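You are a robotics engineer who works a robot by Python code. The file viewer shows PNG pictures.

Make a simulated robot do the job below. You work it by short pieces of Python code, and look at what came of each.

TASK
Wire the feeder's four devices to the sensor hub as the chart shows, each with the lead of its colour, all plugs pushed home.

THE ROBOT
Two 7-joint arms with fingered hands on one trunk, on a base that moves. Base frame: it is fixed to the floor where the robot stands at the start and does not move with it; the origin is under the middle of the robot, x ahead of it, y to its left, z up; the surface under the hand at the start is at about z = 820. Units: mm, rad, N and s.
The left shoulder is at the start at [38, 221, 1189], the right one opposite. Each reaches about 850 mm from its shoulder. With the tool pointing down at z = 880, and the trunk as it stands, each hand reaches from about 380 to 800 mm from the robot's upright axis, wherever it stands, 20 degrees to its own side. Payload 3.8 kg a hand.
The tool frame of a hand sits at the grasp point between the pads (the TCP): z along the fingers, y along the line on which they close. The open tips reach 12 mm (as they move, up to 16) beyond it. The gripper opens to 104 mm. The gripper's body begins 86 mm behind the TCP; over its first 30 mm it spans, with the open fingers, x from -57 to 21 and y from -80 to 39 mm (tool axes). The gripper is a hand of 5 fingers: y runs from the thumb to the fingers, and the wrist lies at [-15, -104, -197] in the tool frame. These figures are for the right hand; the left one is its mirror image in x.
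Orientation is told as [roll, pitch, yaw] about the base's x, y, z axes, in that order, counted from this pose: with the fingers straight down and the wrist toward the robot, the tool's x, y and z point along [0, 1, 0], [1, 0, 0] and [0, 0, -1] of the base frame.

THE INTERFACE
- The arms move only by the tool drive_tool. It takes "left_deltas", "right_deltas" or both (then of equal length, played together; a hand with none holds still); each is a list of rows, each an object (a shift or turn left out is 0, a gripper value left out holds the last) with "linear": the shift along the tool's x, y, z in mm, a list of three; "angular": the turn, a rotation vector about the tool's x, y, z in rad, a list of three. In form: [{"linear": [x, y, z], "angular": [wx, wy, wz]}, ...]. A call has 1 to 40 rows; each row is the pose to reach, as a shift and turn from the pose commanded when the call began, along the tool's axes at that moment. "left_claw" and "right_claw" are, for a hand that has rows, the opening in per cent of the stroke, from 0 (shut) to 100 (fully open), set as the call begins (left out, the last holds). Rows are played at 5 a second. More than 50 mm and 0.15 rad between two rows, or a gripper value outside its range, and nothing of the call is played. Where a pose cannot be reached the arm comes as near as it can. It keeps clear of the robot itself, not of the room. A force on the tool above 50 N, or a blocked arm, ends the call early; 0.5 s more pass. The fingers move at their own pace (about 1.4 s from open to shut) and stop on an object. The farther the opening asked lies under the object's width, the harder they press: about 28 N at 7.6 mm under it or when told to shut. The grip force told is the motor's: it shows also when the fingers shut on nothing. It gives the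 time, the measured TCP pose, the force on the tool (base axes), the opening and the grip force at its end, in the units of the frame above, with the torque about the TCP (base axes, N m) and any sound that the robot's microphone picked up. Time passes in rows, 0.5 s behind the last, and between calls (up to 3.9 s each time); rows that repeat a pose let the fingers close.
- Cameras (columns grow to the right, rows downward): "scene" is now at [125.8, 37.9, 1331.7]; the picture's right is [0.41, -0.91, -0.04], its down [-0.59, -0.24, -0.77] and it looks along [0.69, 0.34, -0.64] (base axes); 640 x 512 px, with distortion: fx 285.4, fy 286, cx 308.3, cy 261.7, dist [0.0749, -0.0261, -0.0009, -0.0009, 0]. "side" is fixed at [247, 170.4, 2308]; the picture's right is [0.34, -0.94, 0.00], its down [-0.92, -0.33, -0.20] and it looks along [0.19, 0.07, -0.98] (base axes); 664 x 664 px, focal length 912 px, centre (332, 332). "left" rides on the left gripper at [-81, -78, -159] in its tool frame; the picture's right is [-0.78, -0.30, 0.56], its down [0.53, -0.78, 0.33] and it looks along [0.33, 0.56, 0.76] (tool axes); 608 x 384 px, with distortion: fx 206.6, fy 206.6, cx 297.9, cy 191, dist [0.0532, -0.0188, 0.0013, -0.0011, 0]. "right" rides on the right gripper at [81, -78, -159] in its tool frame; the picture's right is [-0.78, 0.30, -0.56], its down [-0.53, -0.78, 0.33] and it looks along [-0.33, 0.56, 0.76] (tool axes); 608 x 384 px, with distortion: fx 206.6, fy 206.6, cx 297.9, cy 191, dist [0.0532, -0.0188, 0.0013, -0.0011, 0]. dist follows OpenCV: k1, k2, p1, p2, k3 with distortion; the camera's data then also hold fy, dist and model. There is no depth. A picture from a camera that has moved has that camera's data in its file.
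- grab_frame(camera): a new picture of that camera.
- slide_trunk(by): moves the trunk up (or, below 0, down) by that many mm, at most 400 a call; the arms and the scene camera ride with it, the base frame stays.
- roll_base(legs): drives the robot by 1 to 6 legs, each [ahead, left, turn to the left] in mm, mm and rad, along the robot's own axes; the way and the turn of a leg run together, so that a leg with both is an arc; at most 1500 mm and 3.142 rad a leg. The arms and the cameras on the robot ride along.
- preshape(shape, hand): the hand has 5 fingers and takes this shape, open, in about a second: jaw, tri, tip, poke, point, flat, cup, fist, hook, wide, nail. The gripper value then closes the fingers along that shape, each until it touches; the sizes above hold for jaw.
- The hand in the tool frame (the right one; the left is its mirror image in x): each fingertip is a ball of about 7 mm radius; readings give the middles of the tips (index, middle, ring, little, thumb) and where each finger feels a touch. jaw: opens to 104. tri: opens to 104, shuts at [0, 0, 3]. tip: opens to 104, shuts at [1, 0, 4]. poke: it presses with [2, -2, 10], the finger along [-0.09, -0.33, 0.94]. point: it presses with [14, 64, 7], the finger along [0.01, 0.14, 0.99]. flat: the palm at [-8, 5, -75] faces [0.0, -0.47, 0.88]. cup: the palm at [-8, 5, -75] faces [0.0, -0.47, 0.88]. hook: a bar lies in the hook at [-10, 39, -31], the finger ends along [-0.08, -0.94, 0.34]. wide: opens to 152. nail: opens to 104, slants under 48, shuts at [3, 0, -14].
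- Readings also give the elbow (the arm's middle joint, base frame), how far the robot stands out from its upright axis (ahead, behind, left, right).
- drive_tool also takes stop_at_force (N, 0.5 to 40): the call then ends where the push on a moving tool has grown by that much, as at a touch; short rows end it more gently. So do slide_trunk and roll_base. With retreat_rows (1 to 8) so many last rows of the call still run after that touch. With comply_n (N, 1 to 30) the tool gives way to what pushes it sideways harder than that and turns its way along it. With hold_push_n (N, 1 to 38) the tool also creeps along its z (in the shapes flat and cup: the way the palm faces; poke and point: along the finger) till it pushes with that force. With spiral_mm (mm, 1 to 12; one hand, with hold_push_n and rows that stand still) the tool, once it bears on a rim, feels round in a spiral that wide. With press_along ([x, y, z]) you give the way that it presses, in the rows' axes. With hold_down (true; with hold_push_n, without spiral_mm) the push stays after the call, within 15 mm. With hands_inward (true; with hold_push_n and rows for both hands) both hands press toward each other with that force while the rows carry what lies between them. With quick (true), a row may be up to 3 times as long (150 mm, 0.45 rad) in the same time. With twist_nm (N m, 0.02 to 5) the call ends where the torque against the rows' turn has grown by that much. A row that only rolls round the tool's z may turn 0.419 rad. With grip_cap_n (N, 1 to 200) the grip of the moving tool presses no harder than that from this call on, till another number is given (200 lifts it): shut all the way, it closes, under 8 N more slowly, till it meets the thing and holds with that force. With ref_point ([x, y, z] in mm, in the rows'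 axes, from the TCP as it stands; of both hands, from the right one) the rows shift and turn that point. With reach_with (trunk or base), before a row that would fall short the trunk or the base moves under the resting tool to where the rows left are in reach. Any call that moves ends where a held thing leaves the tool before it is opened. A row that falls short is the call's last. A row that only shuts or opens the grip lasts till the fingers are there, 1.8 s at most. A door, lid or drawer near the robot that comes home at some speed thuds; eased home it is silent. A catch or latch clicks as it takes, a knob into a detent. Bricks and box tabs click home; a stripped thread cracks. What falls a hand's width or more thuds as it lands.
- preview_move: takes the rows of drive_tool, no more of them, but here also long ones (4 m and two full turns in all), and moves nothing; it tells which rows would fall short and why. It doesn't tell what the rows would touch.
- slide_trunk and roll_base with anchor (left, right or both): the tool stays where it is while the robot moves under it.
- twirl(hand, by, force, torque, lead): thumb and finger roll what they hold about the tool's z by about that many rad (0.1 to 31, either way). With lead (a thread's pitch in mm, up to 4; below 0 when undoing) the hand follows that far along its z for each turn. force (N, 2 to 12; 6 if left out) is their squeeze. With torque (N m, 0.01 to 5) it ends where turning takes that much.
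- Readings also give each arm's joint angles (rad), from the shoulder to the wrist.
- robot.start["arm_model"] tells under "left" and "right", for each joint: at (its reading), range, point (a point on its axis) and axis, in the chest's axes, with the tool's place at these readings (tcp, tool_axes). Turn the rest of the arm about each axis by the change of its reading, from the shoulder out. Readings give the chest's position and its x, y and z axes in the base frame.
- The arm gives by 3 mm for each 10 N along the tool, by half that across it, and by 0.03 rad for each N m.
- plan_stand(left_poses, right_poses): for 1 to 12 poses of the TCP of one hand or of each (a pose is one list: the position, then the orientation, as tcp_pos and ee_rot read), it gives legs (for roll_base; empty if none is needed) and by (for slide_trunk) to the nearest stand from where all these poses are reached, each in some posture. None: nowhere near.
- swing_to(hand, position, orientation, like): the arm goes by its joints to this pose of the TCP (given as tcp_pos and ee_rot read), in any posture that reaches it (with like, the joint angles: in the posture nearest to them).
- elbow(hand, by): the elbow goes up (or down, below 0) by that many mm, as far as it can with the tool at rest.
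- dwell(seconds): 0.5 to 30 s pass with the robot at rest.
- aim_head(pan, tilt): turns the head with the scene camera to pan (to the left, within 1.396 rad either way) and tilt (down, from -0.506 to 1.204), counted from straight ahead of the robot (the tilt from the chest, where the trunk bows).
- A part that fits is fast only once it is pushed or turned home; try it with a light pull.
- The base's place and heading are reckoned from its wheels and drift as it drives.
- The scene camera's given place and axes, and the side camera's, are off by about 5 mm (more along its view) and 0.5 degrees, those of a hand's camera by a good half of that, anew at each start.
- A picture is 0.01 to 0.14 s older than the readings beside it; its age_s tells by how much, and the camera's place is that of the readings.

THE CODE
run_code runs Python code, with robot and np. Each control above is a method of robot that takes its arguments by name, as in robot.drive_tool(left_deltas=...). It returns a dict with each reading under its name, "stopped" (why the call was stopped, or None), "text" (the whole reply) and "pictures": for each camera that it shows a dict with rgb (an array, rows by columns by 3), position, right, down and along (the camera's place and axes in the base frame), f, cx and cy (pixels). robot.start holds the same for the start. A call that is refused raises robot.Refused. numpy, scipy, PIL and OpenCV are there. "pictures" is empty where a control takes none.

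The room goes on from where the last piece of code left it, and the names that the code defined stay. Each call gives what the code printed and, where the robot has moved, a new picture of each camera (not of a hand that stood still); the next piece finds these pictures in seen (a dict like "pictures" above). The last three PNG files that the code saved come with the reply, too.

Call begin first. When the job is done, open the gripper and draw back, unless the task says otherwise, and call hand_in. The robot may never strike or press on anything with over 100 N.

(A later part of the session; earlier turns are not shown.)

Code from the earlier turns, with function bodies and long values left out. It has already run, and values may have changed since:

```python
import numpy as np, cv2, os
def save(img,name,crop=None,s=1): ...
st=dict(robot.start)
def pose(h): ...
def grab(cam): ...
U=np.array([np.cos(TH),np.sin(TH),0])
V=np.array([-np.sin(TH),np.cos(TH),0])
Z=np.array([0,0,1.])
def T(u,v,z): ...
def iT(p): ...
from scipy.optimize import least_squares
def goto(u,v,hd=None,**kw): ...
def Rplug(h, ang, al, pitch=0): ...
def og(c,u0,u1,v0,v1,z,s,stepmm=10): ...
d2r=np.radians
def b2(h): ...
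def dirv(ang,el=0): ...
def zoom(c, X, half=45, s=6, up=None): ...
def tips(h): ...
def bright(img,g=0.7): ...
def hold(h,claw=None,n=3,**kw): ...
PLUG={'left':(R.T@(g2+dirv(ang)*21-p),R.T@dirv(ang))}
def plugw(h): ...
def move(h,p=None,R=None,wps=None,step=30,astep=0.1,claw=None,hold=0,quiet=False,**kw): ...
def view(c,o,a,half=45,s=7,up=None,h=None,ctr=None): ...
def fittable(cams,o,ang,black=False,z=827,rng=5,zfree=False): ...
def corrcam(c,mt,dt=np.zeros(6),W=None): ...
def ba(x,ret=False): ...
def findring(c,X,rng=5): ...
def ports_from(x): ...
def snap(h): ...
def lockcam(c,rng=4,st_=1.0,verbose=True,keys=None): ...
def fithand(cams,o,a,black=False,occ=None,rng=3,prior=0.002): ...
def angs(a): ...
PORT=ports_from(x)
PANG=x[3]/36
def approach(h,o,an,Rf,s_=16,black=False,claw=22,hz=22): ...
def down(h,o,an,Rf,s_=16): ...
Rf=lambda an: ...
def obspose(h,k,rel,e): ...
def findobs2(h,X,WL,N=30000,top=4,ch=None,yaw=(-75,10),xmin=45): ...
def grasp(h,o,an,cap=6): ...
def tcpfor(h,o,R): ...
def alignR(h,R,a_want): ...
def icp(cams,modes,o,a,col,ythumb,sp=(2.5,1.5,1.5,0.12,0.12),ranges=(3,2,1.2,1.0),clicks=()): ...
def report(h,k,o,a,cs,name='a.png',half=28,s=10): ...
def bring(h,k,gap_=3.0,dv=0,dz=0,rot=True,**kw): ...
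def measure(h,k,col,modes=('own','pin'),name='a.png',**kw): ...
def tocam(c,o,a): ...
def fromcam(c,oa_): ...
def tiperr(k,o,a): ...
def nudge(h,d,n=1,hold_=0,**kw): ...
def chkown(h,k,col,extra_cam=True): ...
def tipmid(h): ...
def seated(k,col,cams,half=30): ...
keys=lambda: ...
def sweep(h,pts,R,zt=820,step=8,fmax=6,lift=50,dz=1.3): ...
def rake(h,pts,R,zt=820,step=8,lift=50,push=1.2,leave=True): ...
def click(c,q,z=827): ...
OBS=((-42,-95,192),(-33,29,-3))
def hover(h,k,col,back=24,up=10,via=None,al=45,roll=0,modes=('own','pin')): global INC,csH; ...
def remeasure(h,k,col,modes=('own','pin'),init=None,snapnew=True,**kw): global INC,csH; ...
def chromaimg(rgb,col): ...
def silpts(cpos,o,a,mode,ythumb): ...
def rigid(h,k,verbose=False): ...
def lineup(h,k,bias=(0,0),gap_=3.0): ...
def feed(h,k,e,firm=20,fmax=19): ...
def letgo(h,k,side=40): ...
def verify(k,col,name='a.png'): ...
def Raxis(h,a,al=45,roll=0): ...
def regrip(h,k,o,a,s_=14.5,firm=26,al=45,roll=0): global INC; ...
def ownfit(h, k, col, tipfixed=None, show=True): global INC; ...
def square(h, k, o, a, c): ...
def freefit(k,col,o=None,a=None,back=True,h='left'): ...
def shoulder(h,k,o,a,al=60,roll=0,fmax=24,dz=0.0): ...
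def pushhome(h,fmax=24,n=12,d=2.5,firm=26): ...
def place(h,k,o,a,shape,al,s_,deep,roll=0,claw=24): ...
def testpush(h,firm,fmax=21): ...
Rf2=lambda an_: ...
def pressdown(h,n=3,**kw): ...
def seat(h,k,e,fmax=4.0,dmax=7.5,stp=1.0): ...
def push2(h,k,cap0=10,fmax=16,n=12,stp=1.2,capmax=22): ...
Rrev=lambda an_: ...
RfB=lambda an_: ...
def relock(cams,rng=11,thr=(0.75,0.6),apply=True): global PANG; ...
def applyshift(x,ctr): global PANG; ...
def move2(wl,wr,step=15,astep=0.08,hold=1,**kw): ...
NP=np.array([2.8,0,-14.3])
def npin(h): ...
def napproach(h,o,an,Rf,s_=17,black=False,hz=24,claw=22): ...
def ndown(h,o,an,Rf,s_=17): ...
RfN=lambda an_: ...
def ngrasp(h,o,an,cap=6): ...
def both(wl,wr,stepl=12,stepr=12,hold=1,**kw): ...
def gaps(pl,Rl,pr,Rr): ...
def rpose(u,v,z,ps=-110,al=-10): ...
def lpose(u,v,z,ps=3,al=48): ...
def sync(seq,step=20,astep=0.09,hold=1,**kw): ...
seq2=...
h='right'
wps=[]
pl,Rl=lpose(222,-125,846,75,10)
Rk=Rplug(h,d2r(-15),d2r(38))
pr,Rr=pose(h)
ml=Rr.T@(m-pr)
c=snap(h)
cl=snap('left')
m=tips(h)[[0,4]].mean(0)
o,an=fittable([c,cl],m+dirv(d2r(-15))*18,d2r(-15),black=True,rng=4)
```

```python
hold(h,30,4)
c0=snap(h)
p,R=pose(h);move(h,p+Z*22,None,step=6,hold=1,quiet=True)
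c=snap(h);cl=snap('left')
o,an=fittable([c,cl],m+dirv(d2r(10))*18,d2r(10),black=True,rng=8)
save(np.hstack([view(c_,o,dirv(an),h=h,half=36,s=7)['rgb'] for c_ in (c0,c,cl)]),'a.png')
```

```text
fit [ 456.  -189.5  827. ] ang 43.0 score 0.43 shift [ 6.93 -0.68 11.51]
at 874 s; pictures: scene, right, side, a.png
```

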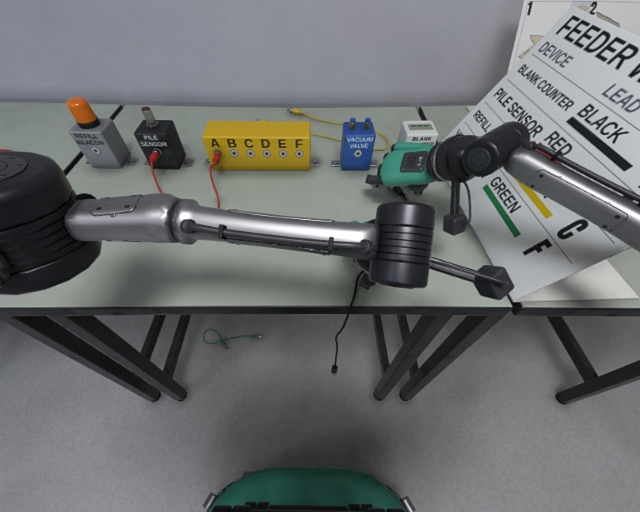

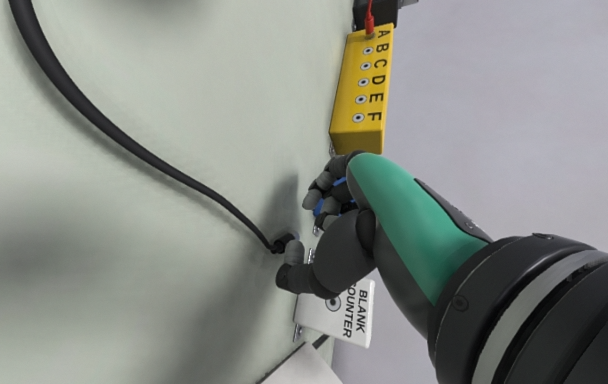

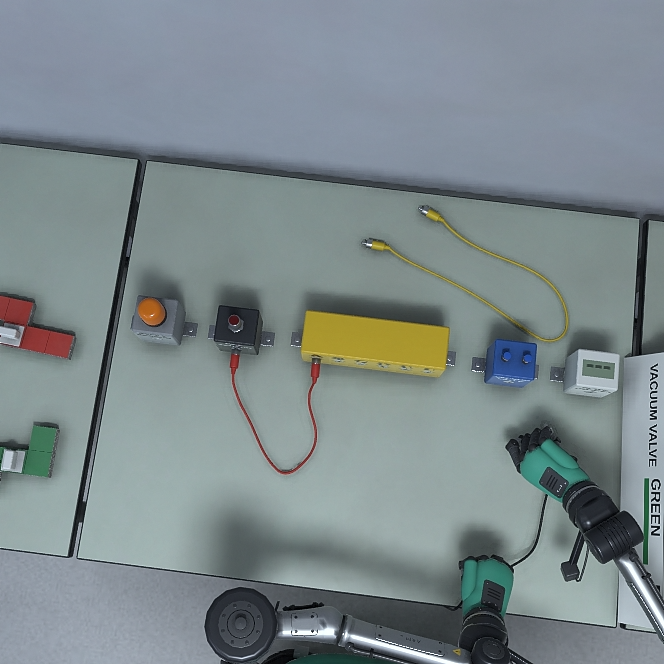

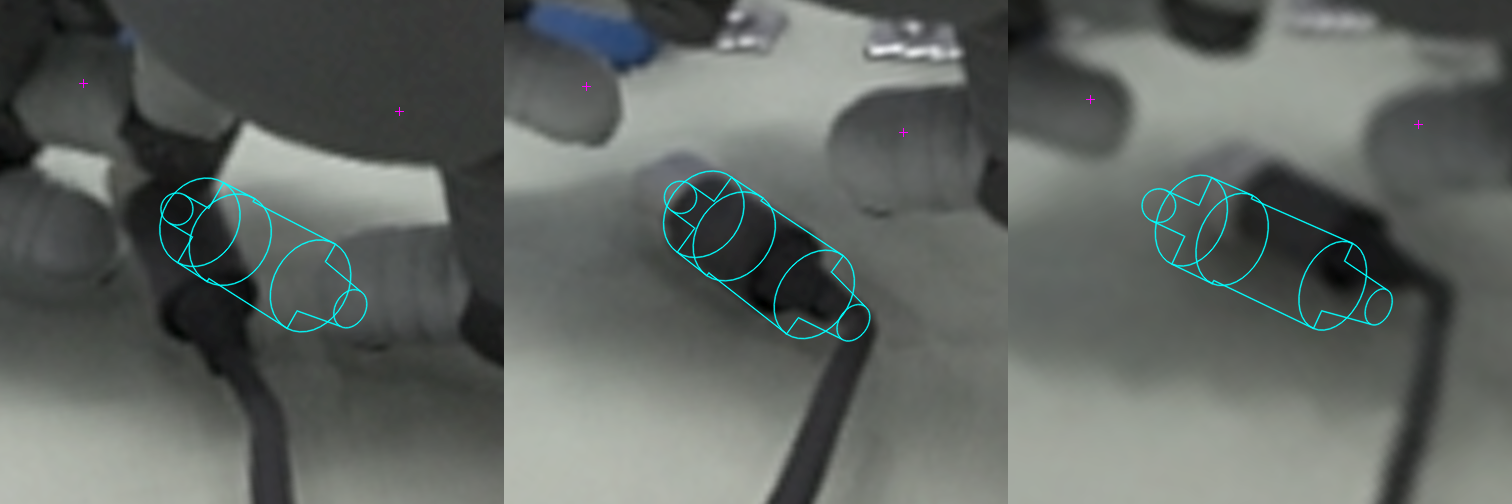

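```python
p,R=pose(h);move(h,p+Z*25,None,step=12,quiet=True)
pl,Rl=lpose(232,25,846,85,10);gaps(pl,Rl,*pose('right'))
move('left',pl,Rl,step=8,hold=4)
c=snap(h);cl=snap('left');cside=grab('side')
save(np.hstack([bright(og(c_,360,520,-260,-80,827,3,20),0.7) for c_ in (c,cl,cside)]),'a.png')
```

```text
ik 0 0.33 0 0.92 gap 152 (45, 'table') (44, 'chart')
L t885 p [231.6  30.7 832.7] F [ 0.1 -0.4 -0.4] open 0.2 g 14.0 elb [  76.  345. 1046.] q [ 1.59  0.67 -1.61  2.19  0.7  -1.58  1.38]
at 887 s; pictures: scene, right, left, side, a.png
```

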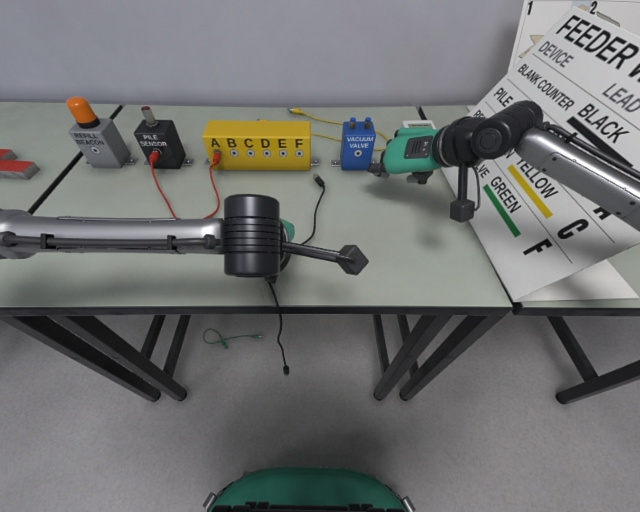

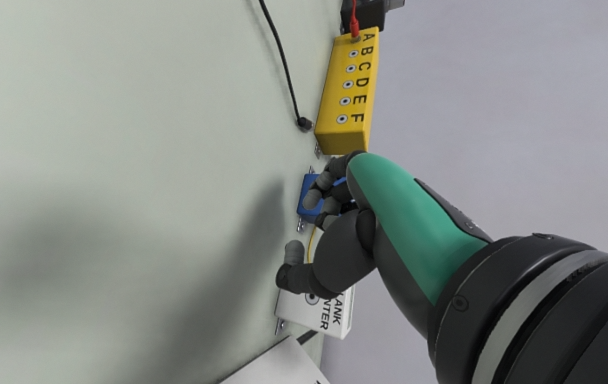

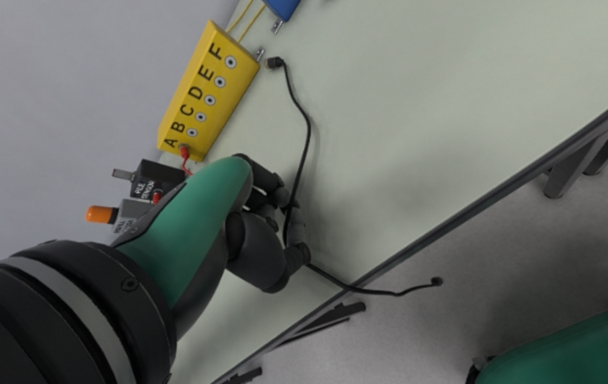

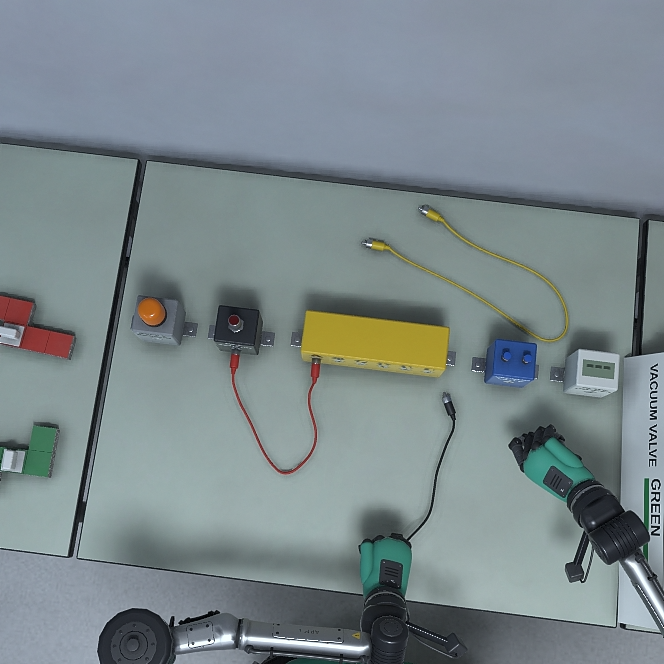

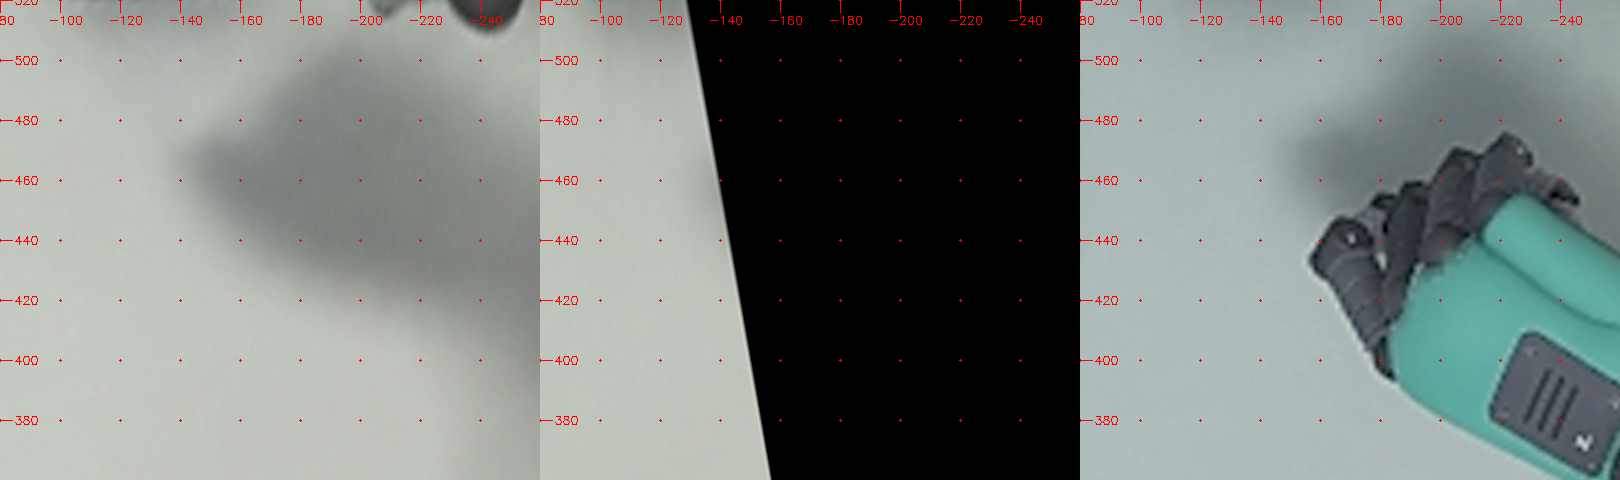

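```python
o,an=fittable([c,cl],T(497,-42,827),d2r(25),black=True,rng=8)
o,an=fittable([c,cl],o,an,black=True,rng=3)
RfN=lambda an_:Rplug('right',an_,d2r(36))
g=o-dirv(an)*18;Rk=RfN(an);gaps(*pose('left'),g-Rk@NP,Rk)
v0=[view(c_,o,dirv(an),half=36,s=5)['rgb'] for c_ in (c,cl)]
o,an,c1=napproach(h,o,an,RfN,18,black=True,claw=26)
cl=snap('left')
save(np.vstack([np.hstack(v0),np.hstack([view(c_,o,dirv(an),h=h,half=36,s=5)['rgb'] for c_ in (c1,cl)])]),'a.png',None,1.5)
```

```text
fit [502.4 -34.7 827. ] ang 31.4 score 0.43 shift [6.21 5.83 2.24]
fit [502.4 -34.7 827. ] ang 31.3 score 0.43 shift [-0.02 -0.01 -0.02]
  ik 0 0.32 6 0.16 gap 63 (45, 'table') (22, 'hub')
  ! right hand out of reach, approached as far as the arm can: row 13 (row 13: the arm is stretched; short by 3.0 mm and 0.017 rad)
fit [501.6 -33.4 827. ] ang 31.0 score 0.77 shift [-0.87  1.43 -0.11]
at 896 s; pictures: scene, right, side, a.png
```

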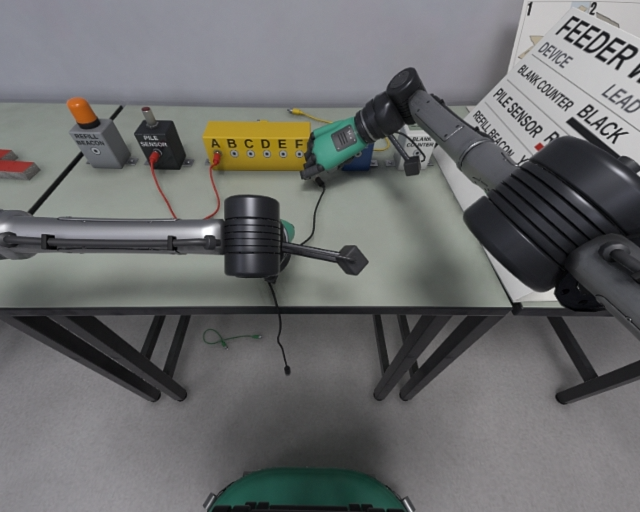

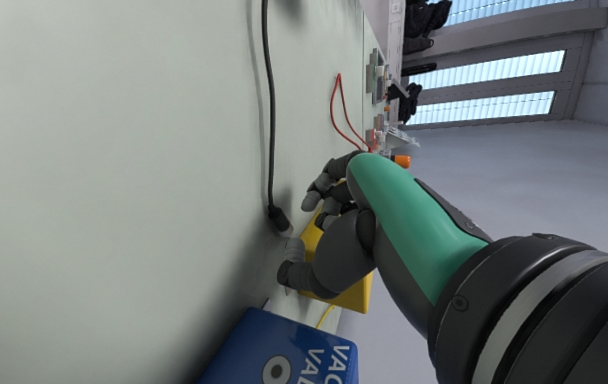

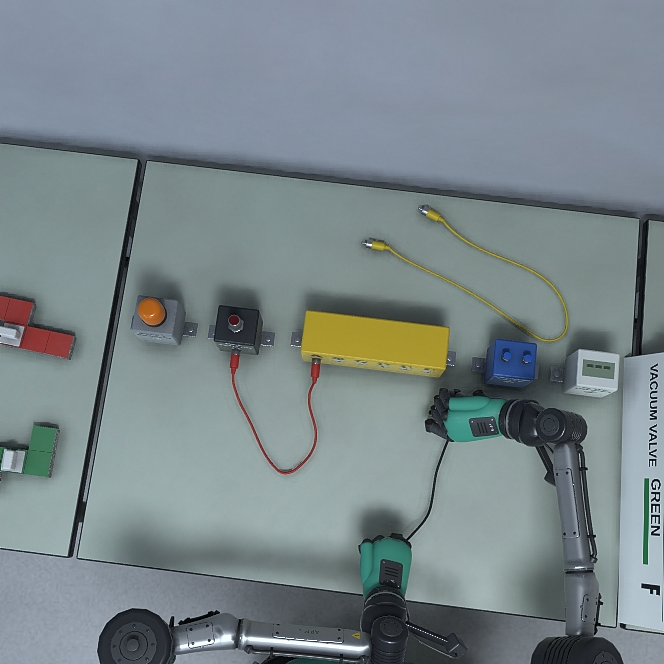

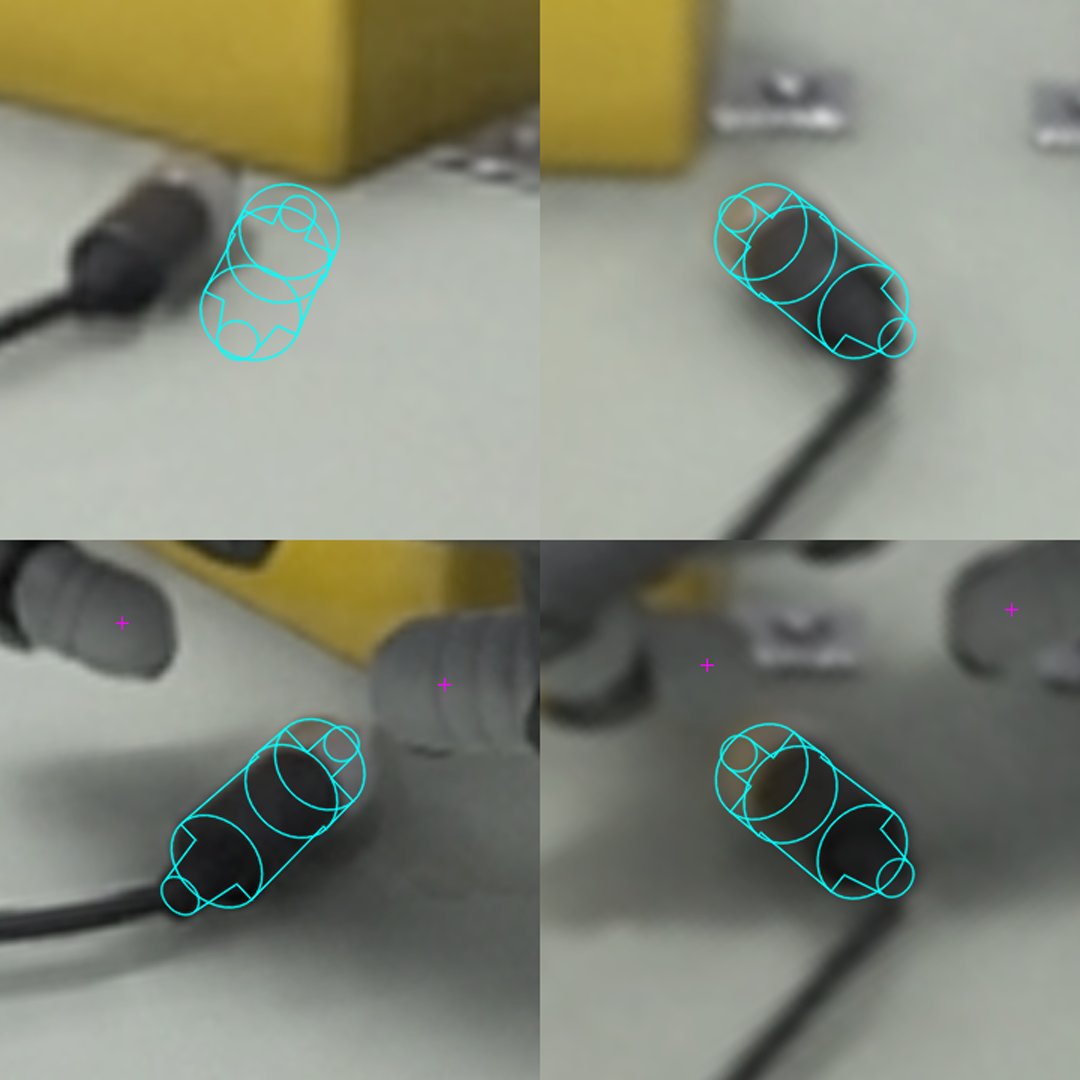

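```python
goto(-187,-38,anchor='both')
o,an,c1=napproach(h,o,an,RfN,18,black=True,claw=26,hz=20)
c2=ndown(h,o,an,RfN,18)
save(np.hstack([view(c_,o,dirv(an),h=h,half=36,s=7)['rgb'] for c_ in (c1,c2)]),'a.png')
```

```text
> stops so far: 1
base [-186.65  -36.66    0.  ] 0.237
fit [500.1 -34.3 827. ] ang 30.9 score 0.77 shift [-1.45 -0.94 -0.06]
STOPPED: stopped in row 10 (right hand): the force on the tool changed by as much as was asked; the commanded pose now lies on the row's line, as far along as the tool got
R t903 p [493.5 -38.3 818.3] F [0.4 0.5 0.1] open 27.8 g 0.0 elb [ 155. -312.  988.] q [ 1.34  0.26 -0.98  0.86  1.72 -1.16 -2.01]
 touch [[5.8, 17.0, -6.8], None, None, None, [8.0, -15.8, -7.5]] tips [array([473.5, -25.1, 828.6]), array([496. , -62.5, 828.9])] want [484.7 -43.6 827. ]
at 903 s; pictures: scene, right, side, a.png
```

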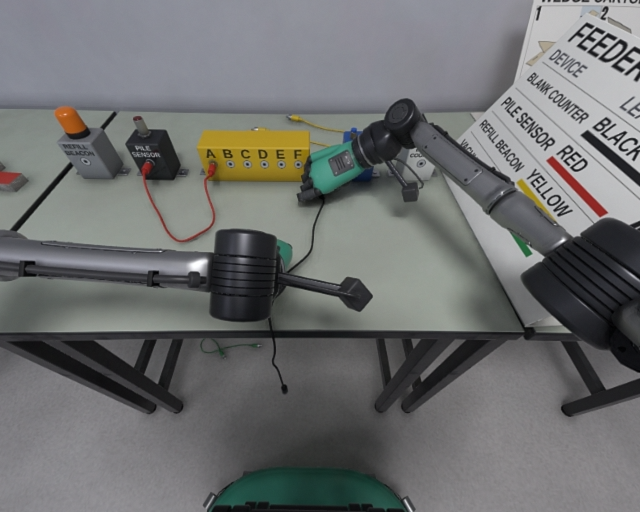

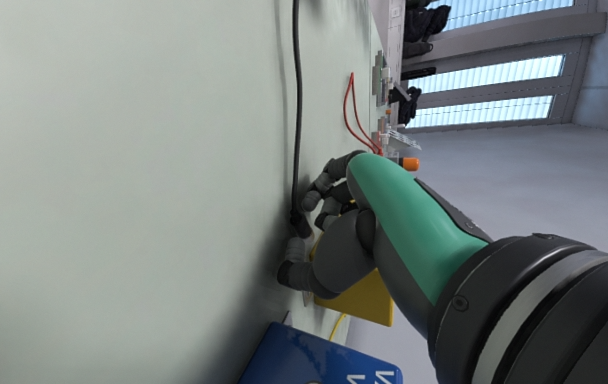

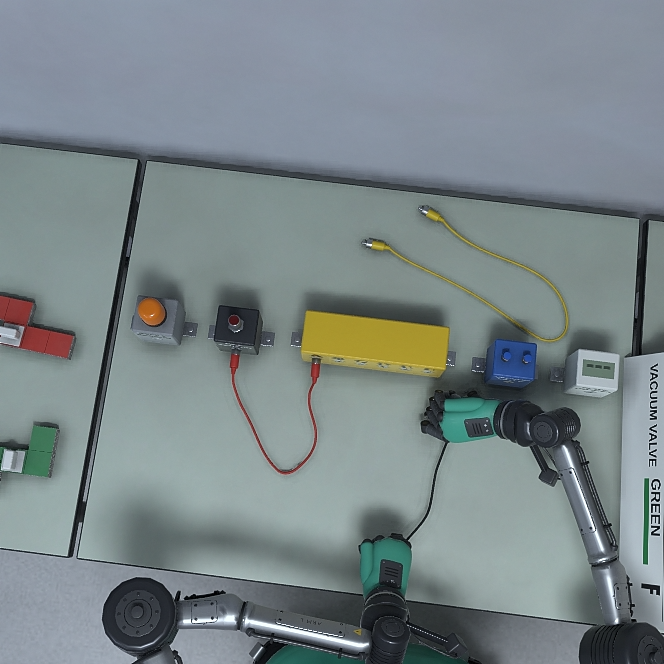

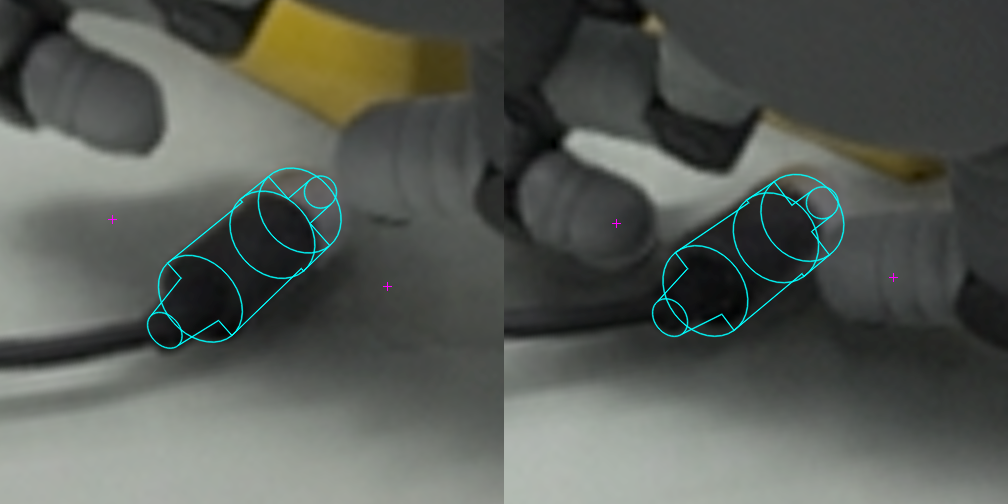

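```python
def ngrasp(h,o,an,cap=6,push=3):
    pa=[float(x) for x in pose(h)[1].T@(-Z)]
    hold(h,None,2,hold_push_n=push,press_along=pa)
    r=hold(h,0,5,grip_cap_n=cap,hold_push_n=push,press_along=pa);p,R=pose(h);a=dirv(an)
    al_=R.T@a;ol=R.T@(o-p);m=(np.array(st[h+'_fingertips'][0])+st[h+'_fingertips'][4])/2
    s_=(ol-m)@al_;al_[1]=0;al_/=np.linalg.norm(al_)
    PLUG[h]=(m+al_*s_,al_);print('grasp s=%.1f'%s_,'open',st[h+'_opening'],'g',st[h+'_gripper_force'],st.get(h+'_touch'),[st[h+'_fingertips'][i] for i in (0,4)],[iT(t).round(1) for t in tips(h)[[0,4]]])
ngrasp(h,o,an,6)
p,R=pose(h);move(h,p+Z*22-U*14,None,step=7,hold=1);print(st.get(h+'_touch'),[st[h+'_fingertips'][i] for i in (0,4)])
c1=snap(h)
hold(h,0,3,grip_cap_n=11);b2(h);print(st.get(h+'_touch'),[st[h+'_fingertips'][i] for i in (0,4)])
c2=snap(h);cl=snap('left')
save(np.hstack([view(c_,*plugw(h),h=h,half=36,s=7)['rgb'] for c_ in (c1,c2,cl)]),'a.png')
```

```text
grasp s=19.2 open 10.4 g 5.5 [[3.6, 6.1, -11.0], None, None, None, [1.9, -8.4, -11.1]] [[3.6, 10.1, -14.5], [2.5, -14.2, -15.4]] [array([478.3, -35.2, 828.1]), array([490.9, -56. , 829.5])]
R t907 p [480.4 -38.3 838.9] F [-0.1 -0.7 -0.6] open 9.5 g 2.9 elb [ 148. -325.  987.] q [ 1.32  0.34 -0.98  1.02  1.7  -1.16 -1.9 ]
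[[3.8, 7.1, -13.9], None, None, None, [3.3, -8.9, -13.4]] [[2.6, 11.1, -13.7], [3.2, -13.5, -14.6]]
R t908 p [479.7 -37.  840. ] F [-0.5 -0.4 -0.6] open 9.4 g 5.0 elb [ 150. -326.  985.] q [ 1.32  0.34 -0.98  1.02  1.7  -1.16 -1.9 ]
[[2.4, 5.9, -12.7], None, None, None, [1.7, -7.4, -11.8]] [[4.6, 10.7, -13.6], [3.2, -13.5, -14.6]]
at 909 s; pictures: scene, right, side, a.png
```

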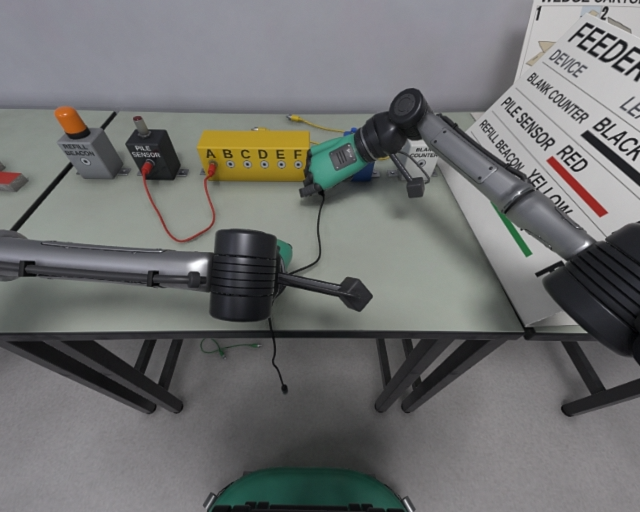

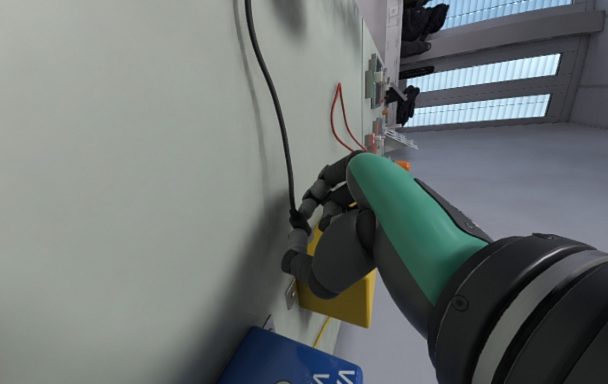

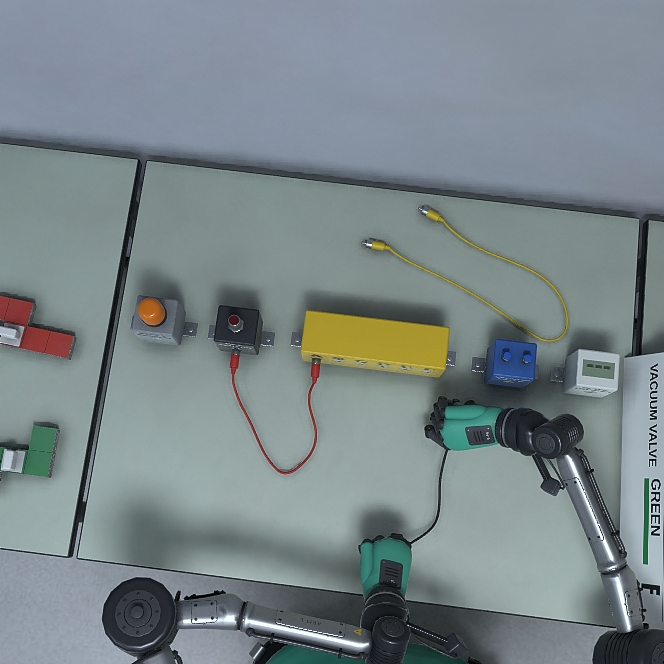

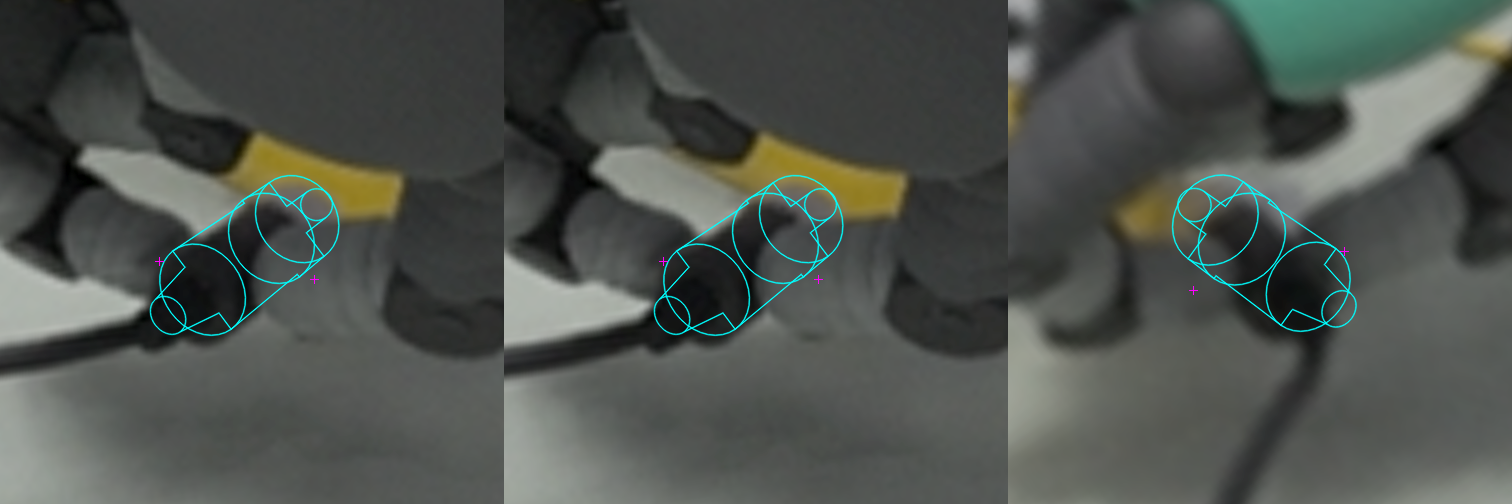

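```python
po,Ro=obspose('left','E',(-40,100,222),OBS[1])
Rk=alignR(h,Rplug(h,PANG,d2r(36)),dirv(PANG))
s1=(lpose(300,90,930,95,5),(tcpfor(h,PORT['E']-U*62-V*35+Z*5,Rplug(h,d2r(15),d2r(36))),Rplug(h,d2r(15),d2r(36))))
s2=((po,Ro),(tcpfor(h,PORT['E']-U*40+Z*10,Rk),Rk))
gaps(*s1[0],*s1[1]);gaps(*s2[0],*s2[1])
r=sync([s1,s2],step=14,astep=0.08,hold=1)
cr=snap('right');cl=snap('left')
x=relock([cr,cl],apply=False)
save(np.hstack([view(c_,*plugw(h),h=h,half=45,s=7)['rgb'] for c_ in (cr,cl)]),'a.png')
```

```text
ik 0 0.3 0 0.8 gap 84 (128, 'table') (26, 'chart')
  ik 0 0.29 0 0.68 gap 113 (63, 'pile') (40, 'hub')
L t916 p [436.  204.9 913.6] F [-0.8 -0.2 -0.7] open 0.2 g 14.5 elb [ 133.  326. 1088.] q [ 1.72  0.6  -1.33  1.09  1.29 -1.69  0.98]
R t916 p [481.5  35.4 863.8] F [-0.1  0.2 -0.1] open 9.4 g 5.6 elb [ 156. -309.  992.] q [ 1.37  0.28 -1.15  1.28  1.14 -0.86 -0.92]
right {}
left {}
numpy/_core/fromnumeric.py:3860: RuntimeWarning: Mean of empty slice.
  return _methods._mean(a, axis=axis, dtype=dtype,
numpy/_core/_methods.py:144: RuntimeWarning: invalid value encountered in scalar divide
  ret = ret.dtype.type(ret / rcount)
Traceback (most recent call last):
  File "code162", line 8, in <module>
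    x=relock([cr,cl],apply=False)
  File "code138", line 11, in relock
    s=least_squares(f,np.zeros(4),loss='soft_l1');print('shift',s.x.round(2),'res',(s.fun[:-4]*0.4).round(1))
  File "code138", line 10, in <lambda>
    f=lambda x:np.r_[np.concatenate([(proj(c,tf(x,PORT[k]))-q)/0.4 for c,k,q in obs]),x[:2]/15,x[2]/0.7,x[3]/5]
                     ~~~~~~~~~~~~~~^^^^^^^^^^^^^^^^^^^^^^^^^^^^^^^^^^^^^^^^^^^^^^^^^^
ValueError: need at least one array to concatenate
at 918 s; pictures: scene, right, left, side
```

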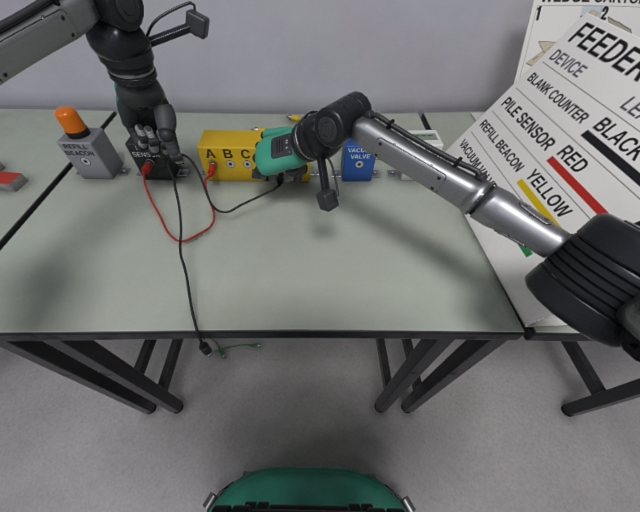

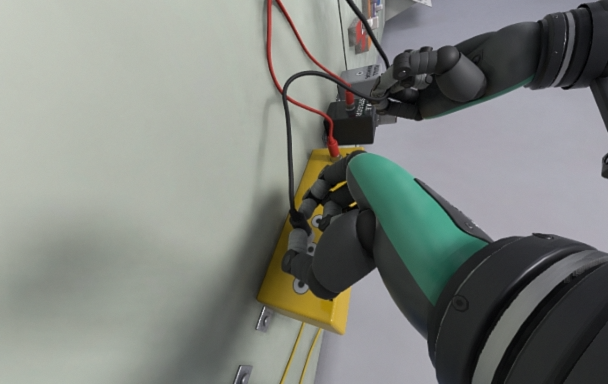

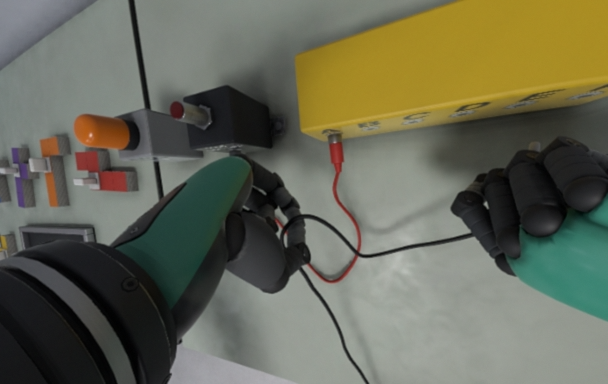

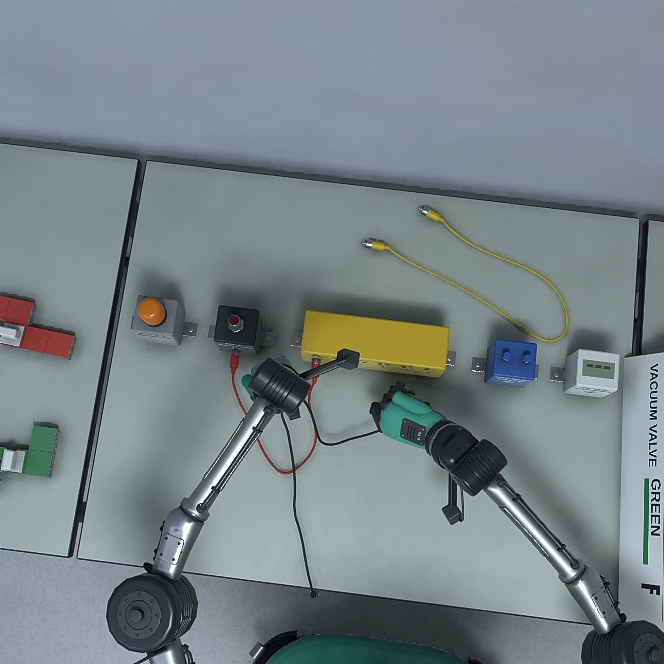

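```python
oo,aa=plugw(h)
Rk2=Rplug(h,d2r(12),d2r(62))
move(h,tcpfor(h,T(470,55,900),Rk2),Rk2,step=10,astep=0.08,hold=1)
cr=snap('right');cl=snap('left')
save(np.hstack([view(c_,*plugw(h),h=h,half=36,s=9)['rgb'] for c_ in (cr,cl)]),'a.png')
x=relock([cr,cl],apply=False)
```

```text
R t922 p [465.4  56.  887.1] F [ 0.1 -0.2 -1. ] open 9.4 g 5.7 elb [ 135. -348.  965.] q [ 1.25  0.41 -1.18  1.54  0.88 -0.52 -1.05]
right {'C': ([1.7, -3.9], np.float64(0.9)), 'D': ([1.9, -4.4], np.float64(0.9)), 'E': ([2.3, -5.2], np.float64(0.9)), 'F': ([2.9, -6.5], np.float64(0.88))}
left {}
shift [-2.21  5.01  0.29  0.4 ] res [ 0.   0.1  0.  -0.  -0.  -0.1 -0.1 -0. ]
at 922 s; pictures: scene, right, side, a.png
```

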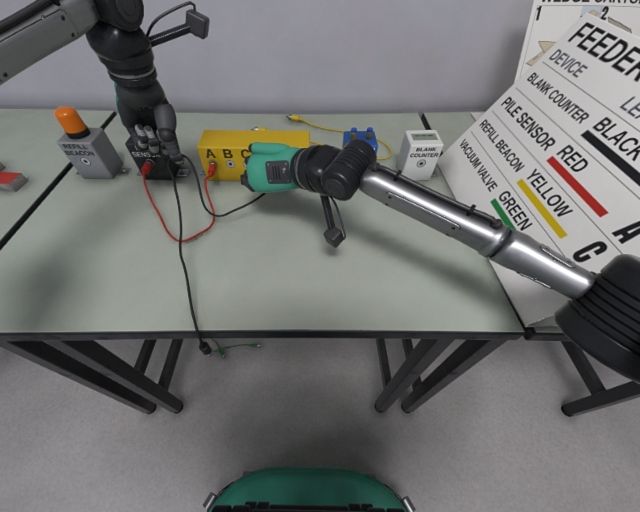

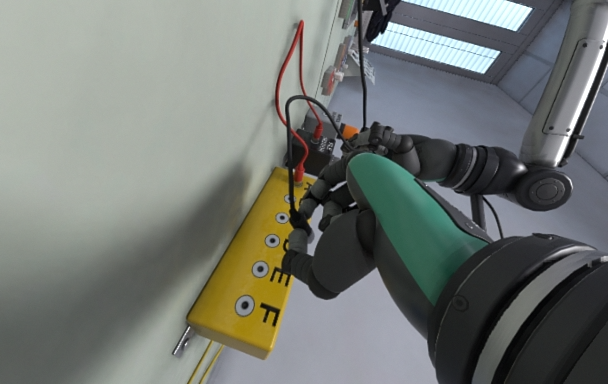

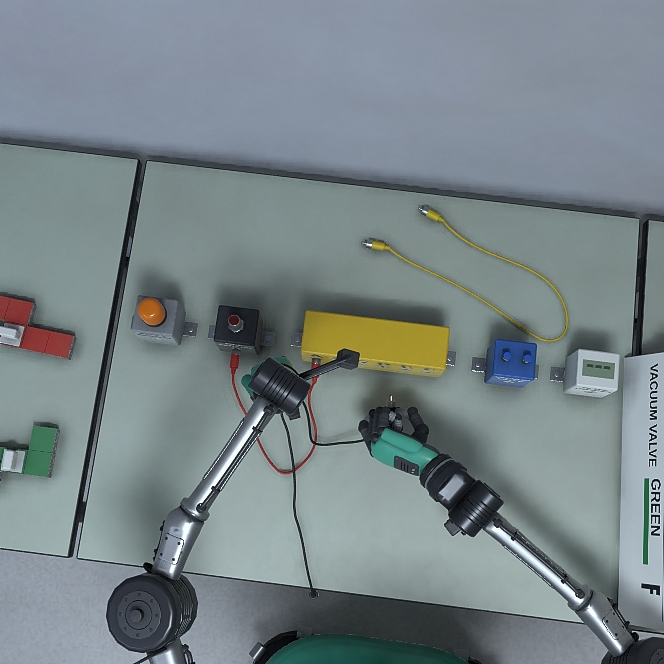

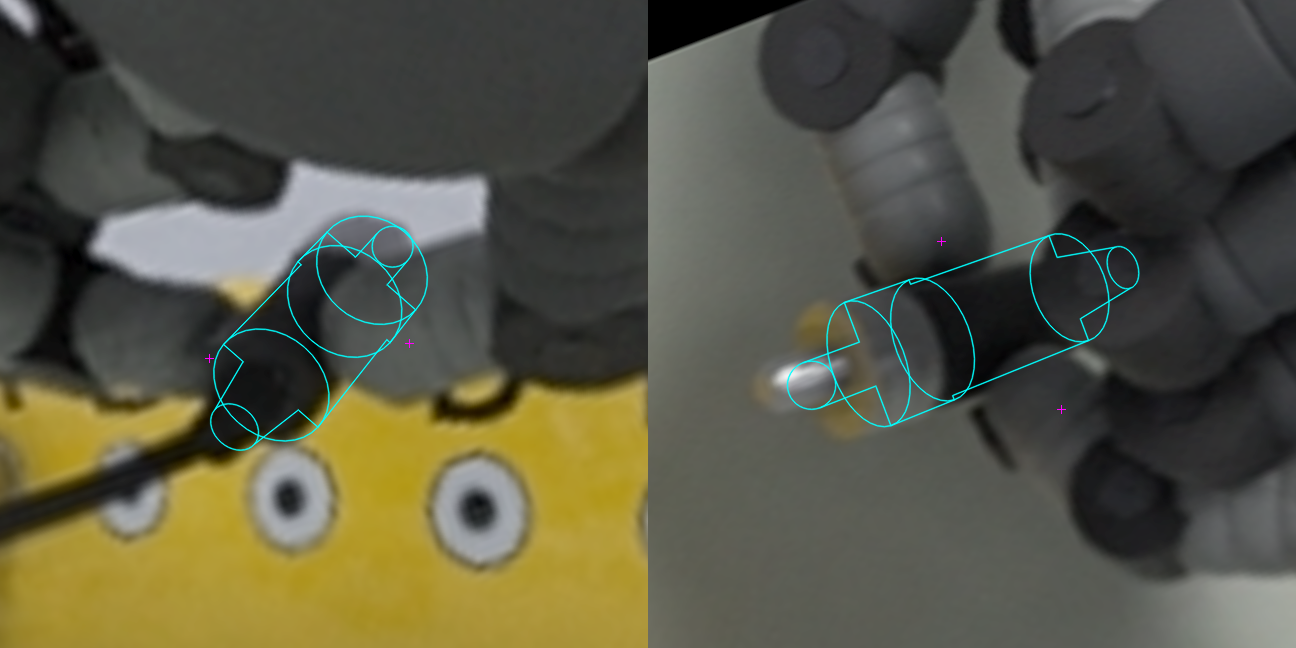

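```python
applyshift(x,PORT['D'].copy())
oo,aa=plugw(h);oo=oo+aa*3
csH=[cr,cl]
err=remeasure(h,'E','black',modes=('own','all'),init=(oo,aa),snapnew=False)
print(PLUG[h],np.degrees(np.arctan2(PLUG[h][1][2],-PLUG[h][1][0])))
```

```text
icp shift [2.41 1.24 0.31] [-2.6  5.7] tip sd(v,z) [0.21 0.39] med res 0.08
icp shift [0.14 0.02 0.03] [0.1 0.3] tip sd(v,z) [0.2  0.35] med res 0.08
TIP rel port (along,left,up) [-46.07  19.1   42.24] axis [ 8.  31.7] inhand [-17.9  -1.5  -1.9] open 9.4 g 5.7
(array([-17.88,  -1.45,  -1.88]), array([-0.86, -0.04,  0.51])) 30.467819441506837
at 922 s; pictures: a.png
```

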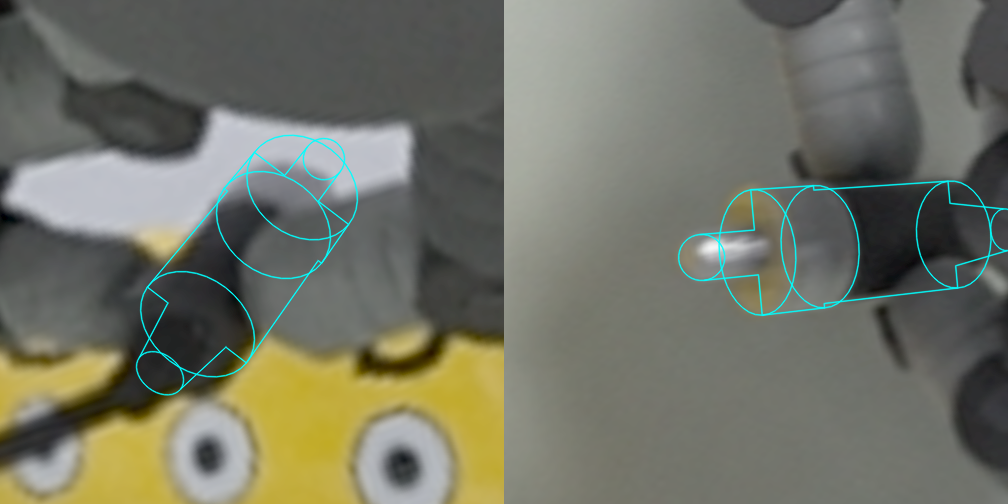

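```python
def avgsnap(h,n=3):
    cs_=[snap(h) for _ in range(n)];c=dict(cs_[0]);c['rgb']=np.mean([x['rgb'].astype(np.float32) for x in cs_],0).round().astype(np.uint8);return c
def ticks(img,stp=50):
    img=np.ascontiguousarray(img)
    for x_ in range(0,img.shape[1],stp):
        cv2.putText(img,str(x_),(x_,10),0,0.33,(255,0,0),1)
        for y_ in range(0,img.shape[0],stp): cv2.circle(img,(x_,y_),1,(255,0,0),-1)
    for y_ in range(stp,img.shape[0],stp): cv2.putText(img,str(y_),(0,y_),0,0.33,(255,0,0),1)
    return img
def stretch(img,lo=1,hi=90,gam=0.7):
    a,b=np.percentile(img,[lo,hi]);return (np.clip((img.astype(float)-a)/(b-a),0,1)**gam*255).astype(np.uint8)
cr=avgsnap('right');cl=avgsnap('left')
oo,aa=plugw(h)
vr=zoom(cr,oo-aa*18,25,14);vl=zoom(cl,oo-aa*10,25,14)
save(np.hstack([ticks(stretch(vr['rgb'])),ticks(stretch(vl['rgb'],1,98))]),'a.png')
```

```text
at 922 s; pictures: a.png
```

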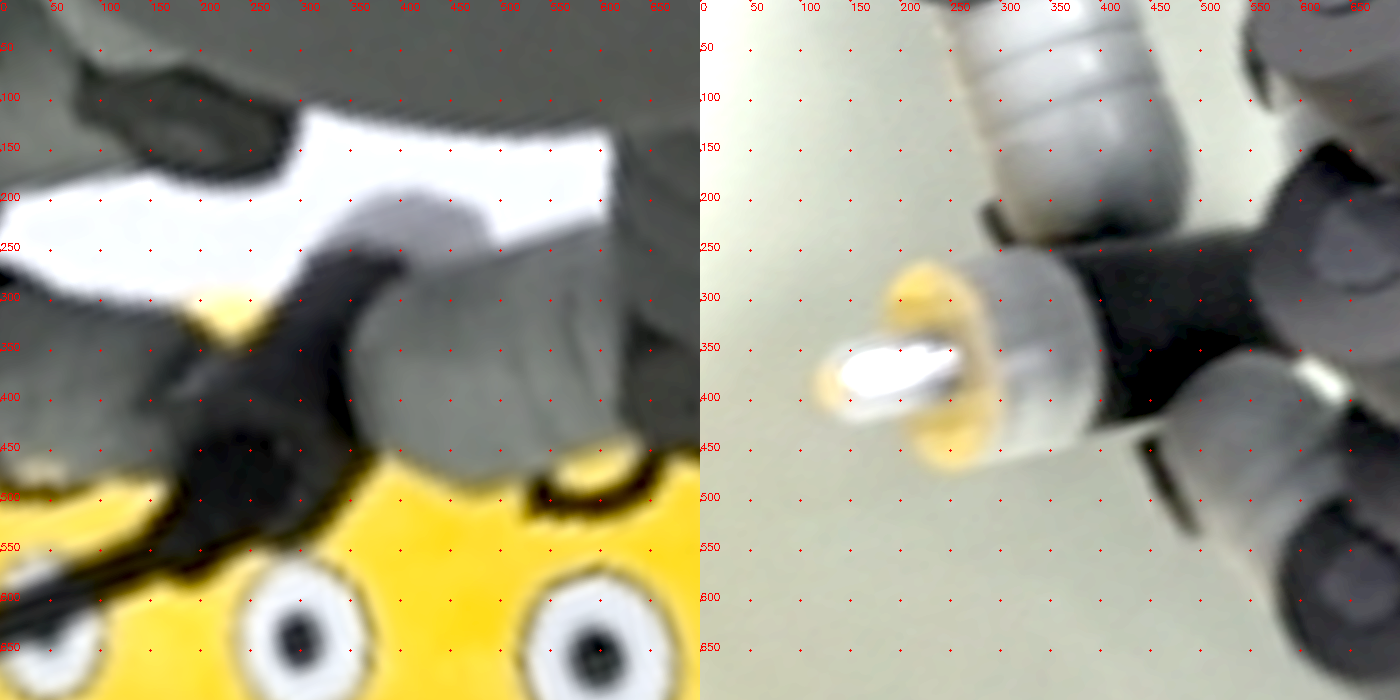

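```python
def plugsdf(X,o,a):
    d=X-o;s=d@a;r=np.linalg.norm(d-s[...,None]*a,axis=-1)
    def cyl(s0,s1,R): 
        dx=r-R;dy=np.maximum(s0-s,s-s1);return np.minimum(np.maximum(dx,dy),0)+np.hypot(np.maximum(dx,0),np.maximum(dy,0))
    pin=np.hypot(r,s-np.clip(s,0,7.5))-2.5
    boot=cyl(-39,-30,np.interp(s,[-39,-30],[2.6,4.5]))
    return np.minimum.reduce([cyl(-9,0,7),cyl(-30,-9,6.5),pin,boot])
def rayof(vc,px):
    d=vc['along']*vc['f']+vc['right']*(px[0]-vc['cx'])+vc['down']*(px[1]-vc['cy']);return d/np.linalg.norm(d)
def clickfit(views,o,a,soff=1.0):
    e1=np.cross(Z,a);e1/=np.linalg.norm(e1);e2=np.cross(a,e1);ctr=o-a*15;th=np.linspace(0,2*np.pi,360)
    def pose_(x):
        a2=a+x[3]*e1+x[4]*e2;a2/=np.linalg.norm(a2);return ctr+x[:3]+a2*15,a2
    def f(x):
        o2,a2=pose_(x);r=[x[5:]/soff,x[:3]/6,x[3:5]/0.3];b1=np.cross(a2,e2);b1/=np.linalg.norm(b1);b2_=np.cross(a2,b1)
        for i,(vc,sil,rims) in enumerate(views):
            cp=vc['position']+(x[5:8] if i else 0);D=np.linalg.norm(ctr-cp)
            for px in sil: r.append([plugsdf(cp+np.arange(D-40,D+40,0.1)[:,None]*rayof(vc,px),o2,a2).min()/0.3])
            for px,s0,R0_ in rims:
                C=o2+a2*s0+R0_*(np.cos(th)[:,None]*b1+np.sin(th)[:,None]*b2_)-cp;d=rayof(vc,px);r.append([np.linalg.norm(C-(C@d)[:,None]*d,axis=1).min()/0.3])
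        return np.concatenate(r)
    s=least_squares(f,np.zeros(8),loss='soft_l1',x_scale=[1,1,1,.05,.05,1,1,1],diff_step=None,jac='3-point');print('x',s.x.round(2),'res',(s.fun[8:]*0.3).round(1));return pose_(s.x),s.x[5:]
V1=(vr,[(412,192),(370,200),(335,222),(460,205),(488,230),(305,258),(285,290),(290,547),(330,515),(365,470),(190,580)],[((350,252),-9,6.8),((385,255),-9,6.8)])
V2=(vl,[(117,382),(170,337),(175,420),(230,262),(310,248),(255,470),(340,452),(450,243),(530,232),(430,422),(185,305)],[((403,370),-9,6.8),((385,285),-9,6.8),((392,425),-9,6.8),((297,400),0,7)])
(o2,a2),off=clickfit([V1,V2],oo-aa*2,aa)
INC=tocam(cr,o2,a2);report(h,'E',o2,a2,[cr,cl],s=10);print(np.degrees(np.arctan2(PLUG[h][1][2],-PLUG[h][1][0])),PLUG[h])
```

```text
x [-1.58  0.86 -1.97 -0.04 -0.05 -2.47  0.94 -1.81] res [ 0.1 -0.   0.3 -0.2 -0.   0.  -0.1 -0.2  0.1 -0.   0.   0.3  0.1 -0.1  0.3  0.4  0.3  0.5  0.4  0.2 -0.1 -0.1 -0.2  0.5  0.1  0.2  0.3  0.3]
TIP rel port (along,left,up) [-48.45  19.37  38.29] axis [ 5.7 29. ] inhand [-13.5  -0.5  -2.3] open 9.4 g 5.7
33.15049802475103 (array([-13.52,  -0.46,  -2.34]), array([-0.83, -0.08,  0.55]))
at 922 s; pictures: a.png
```

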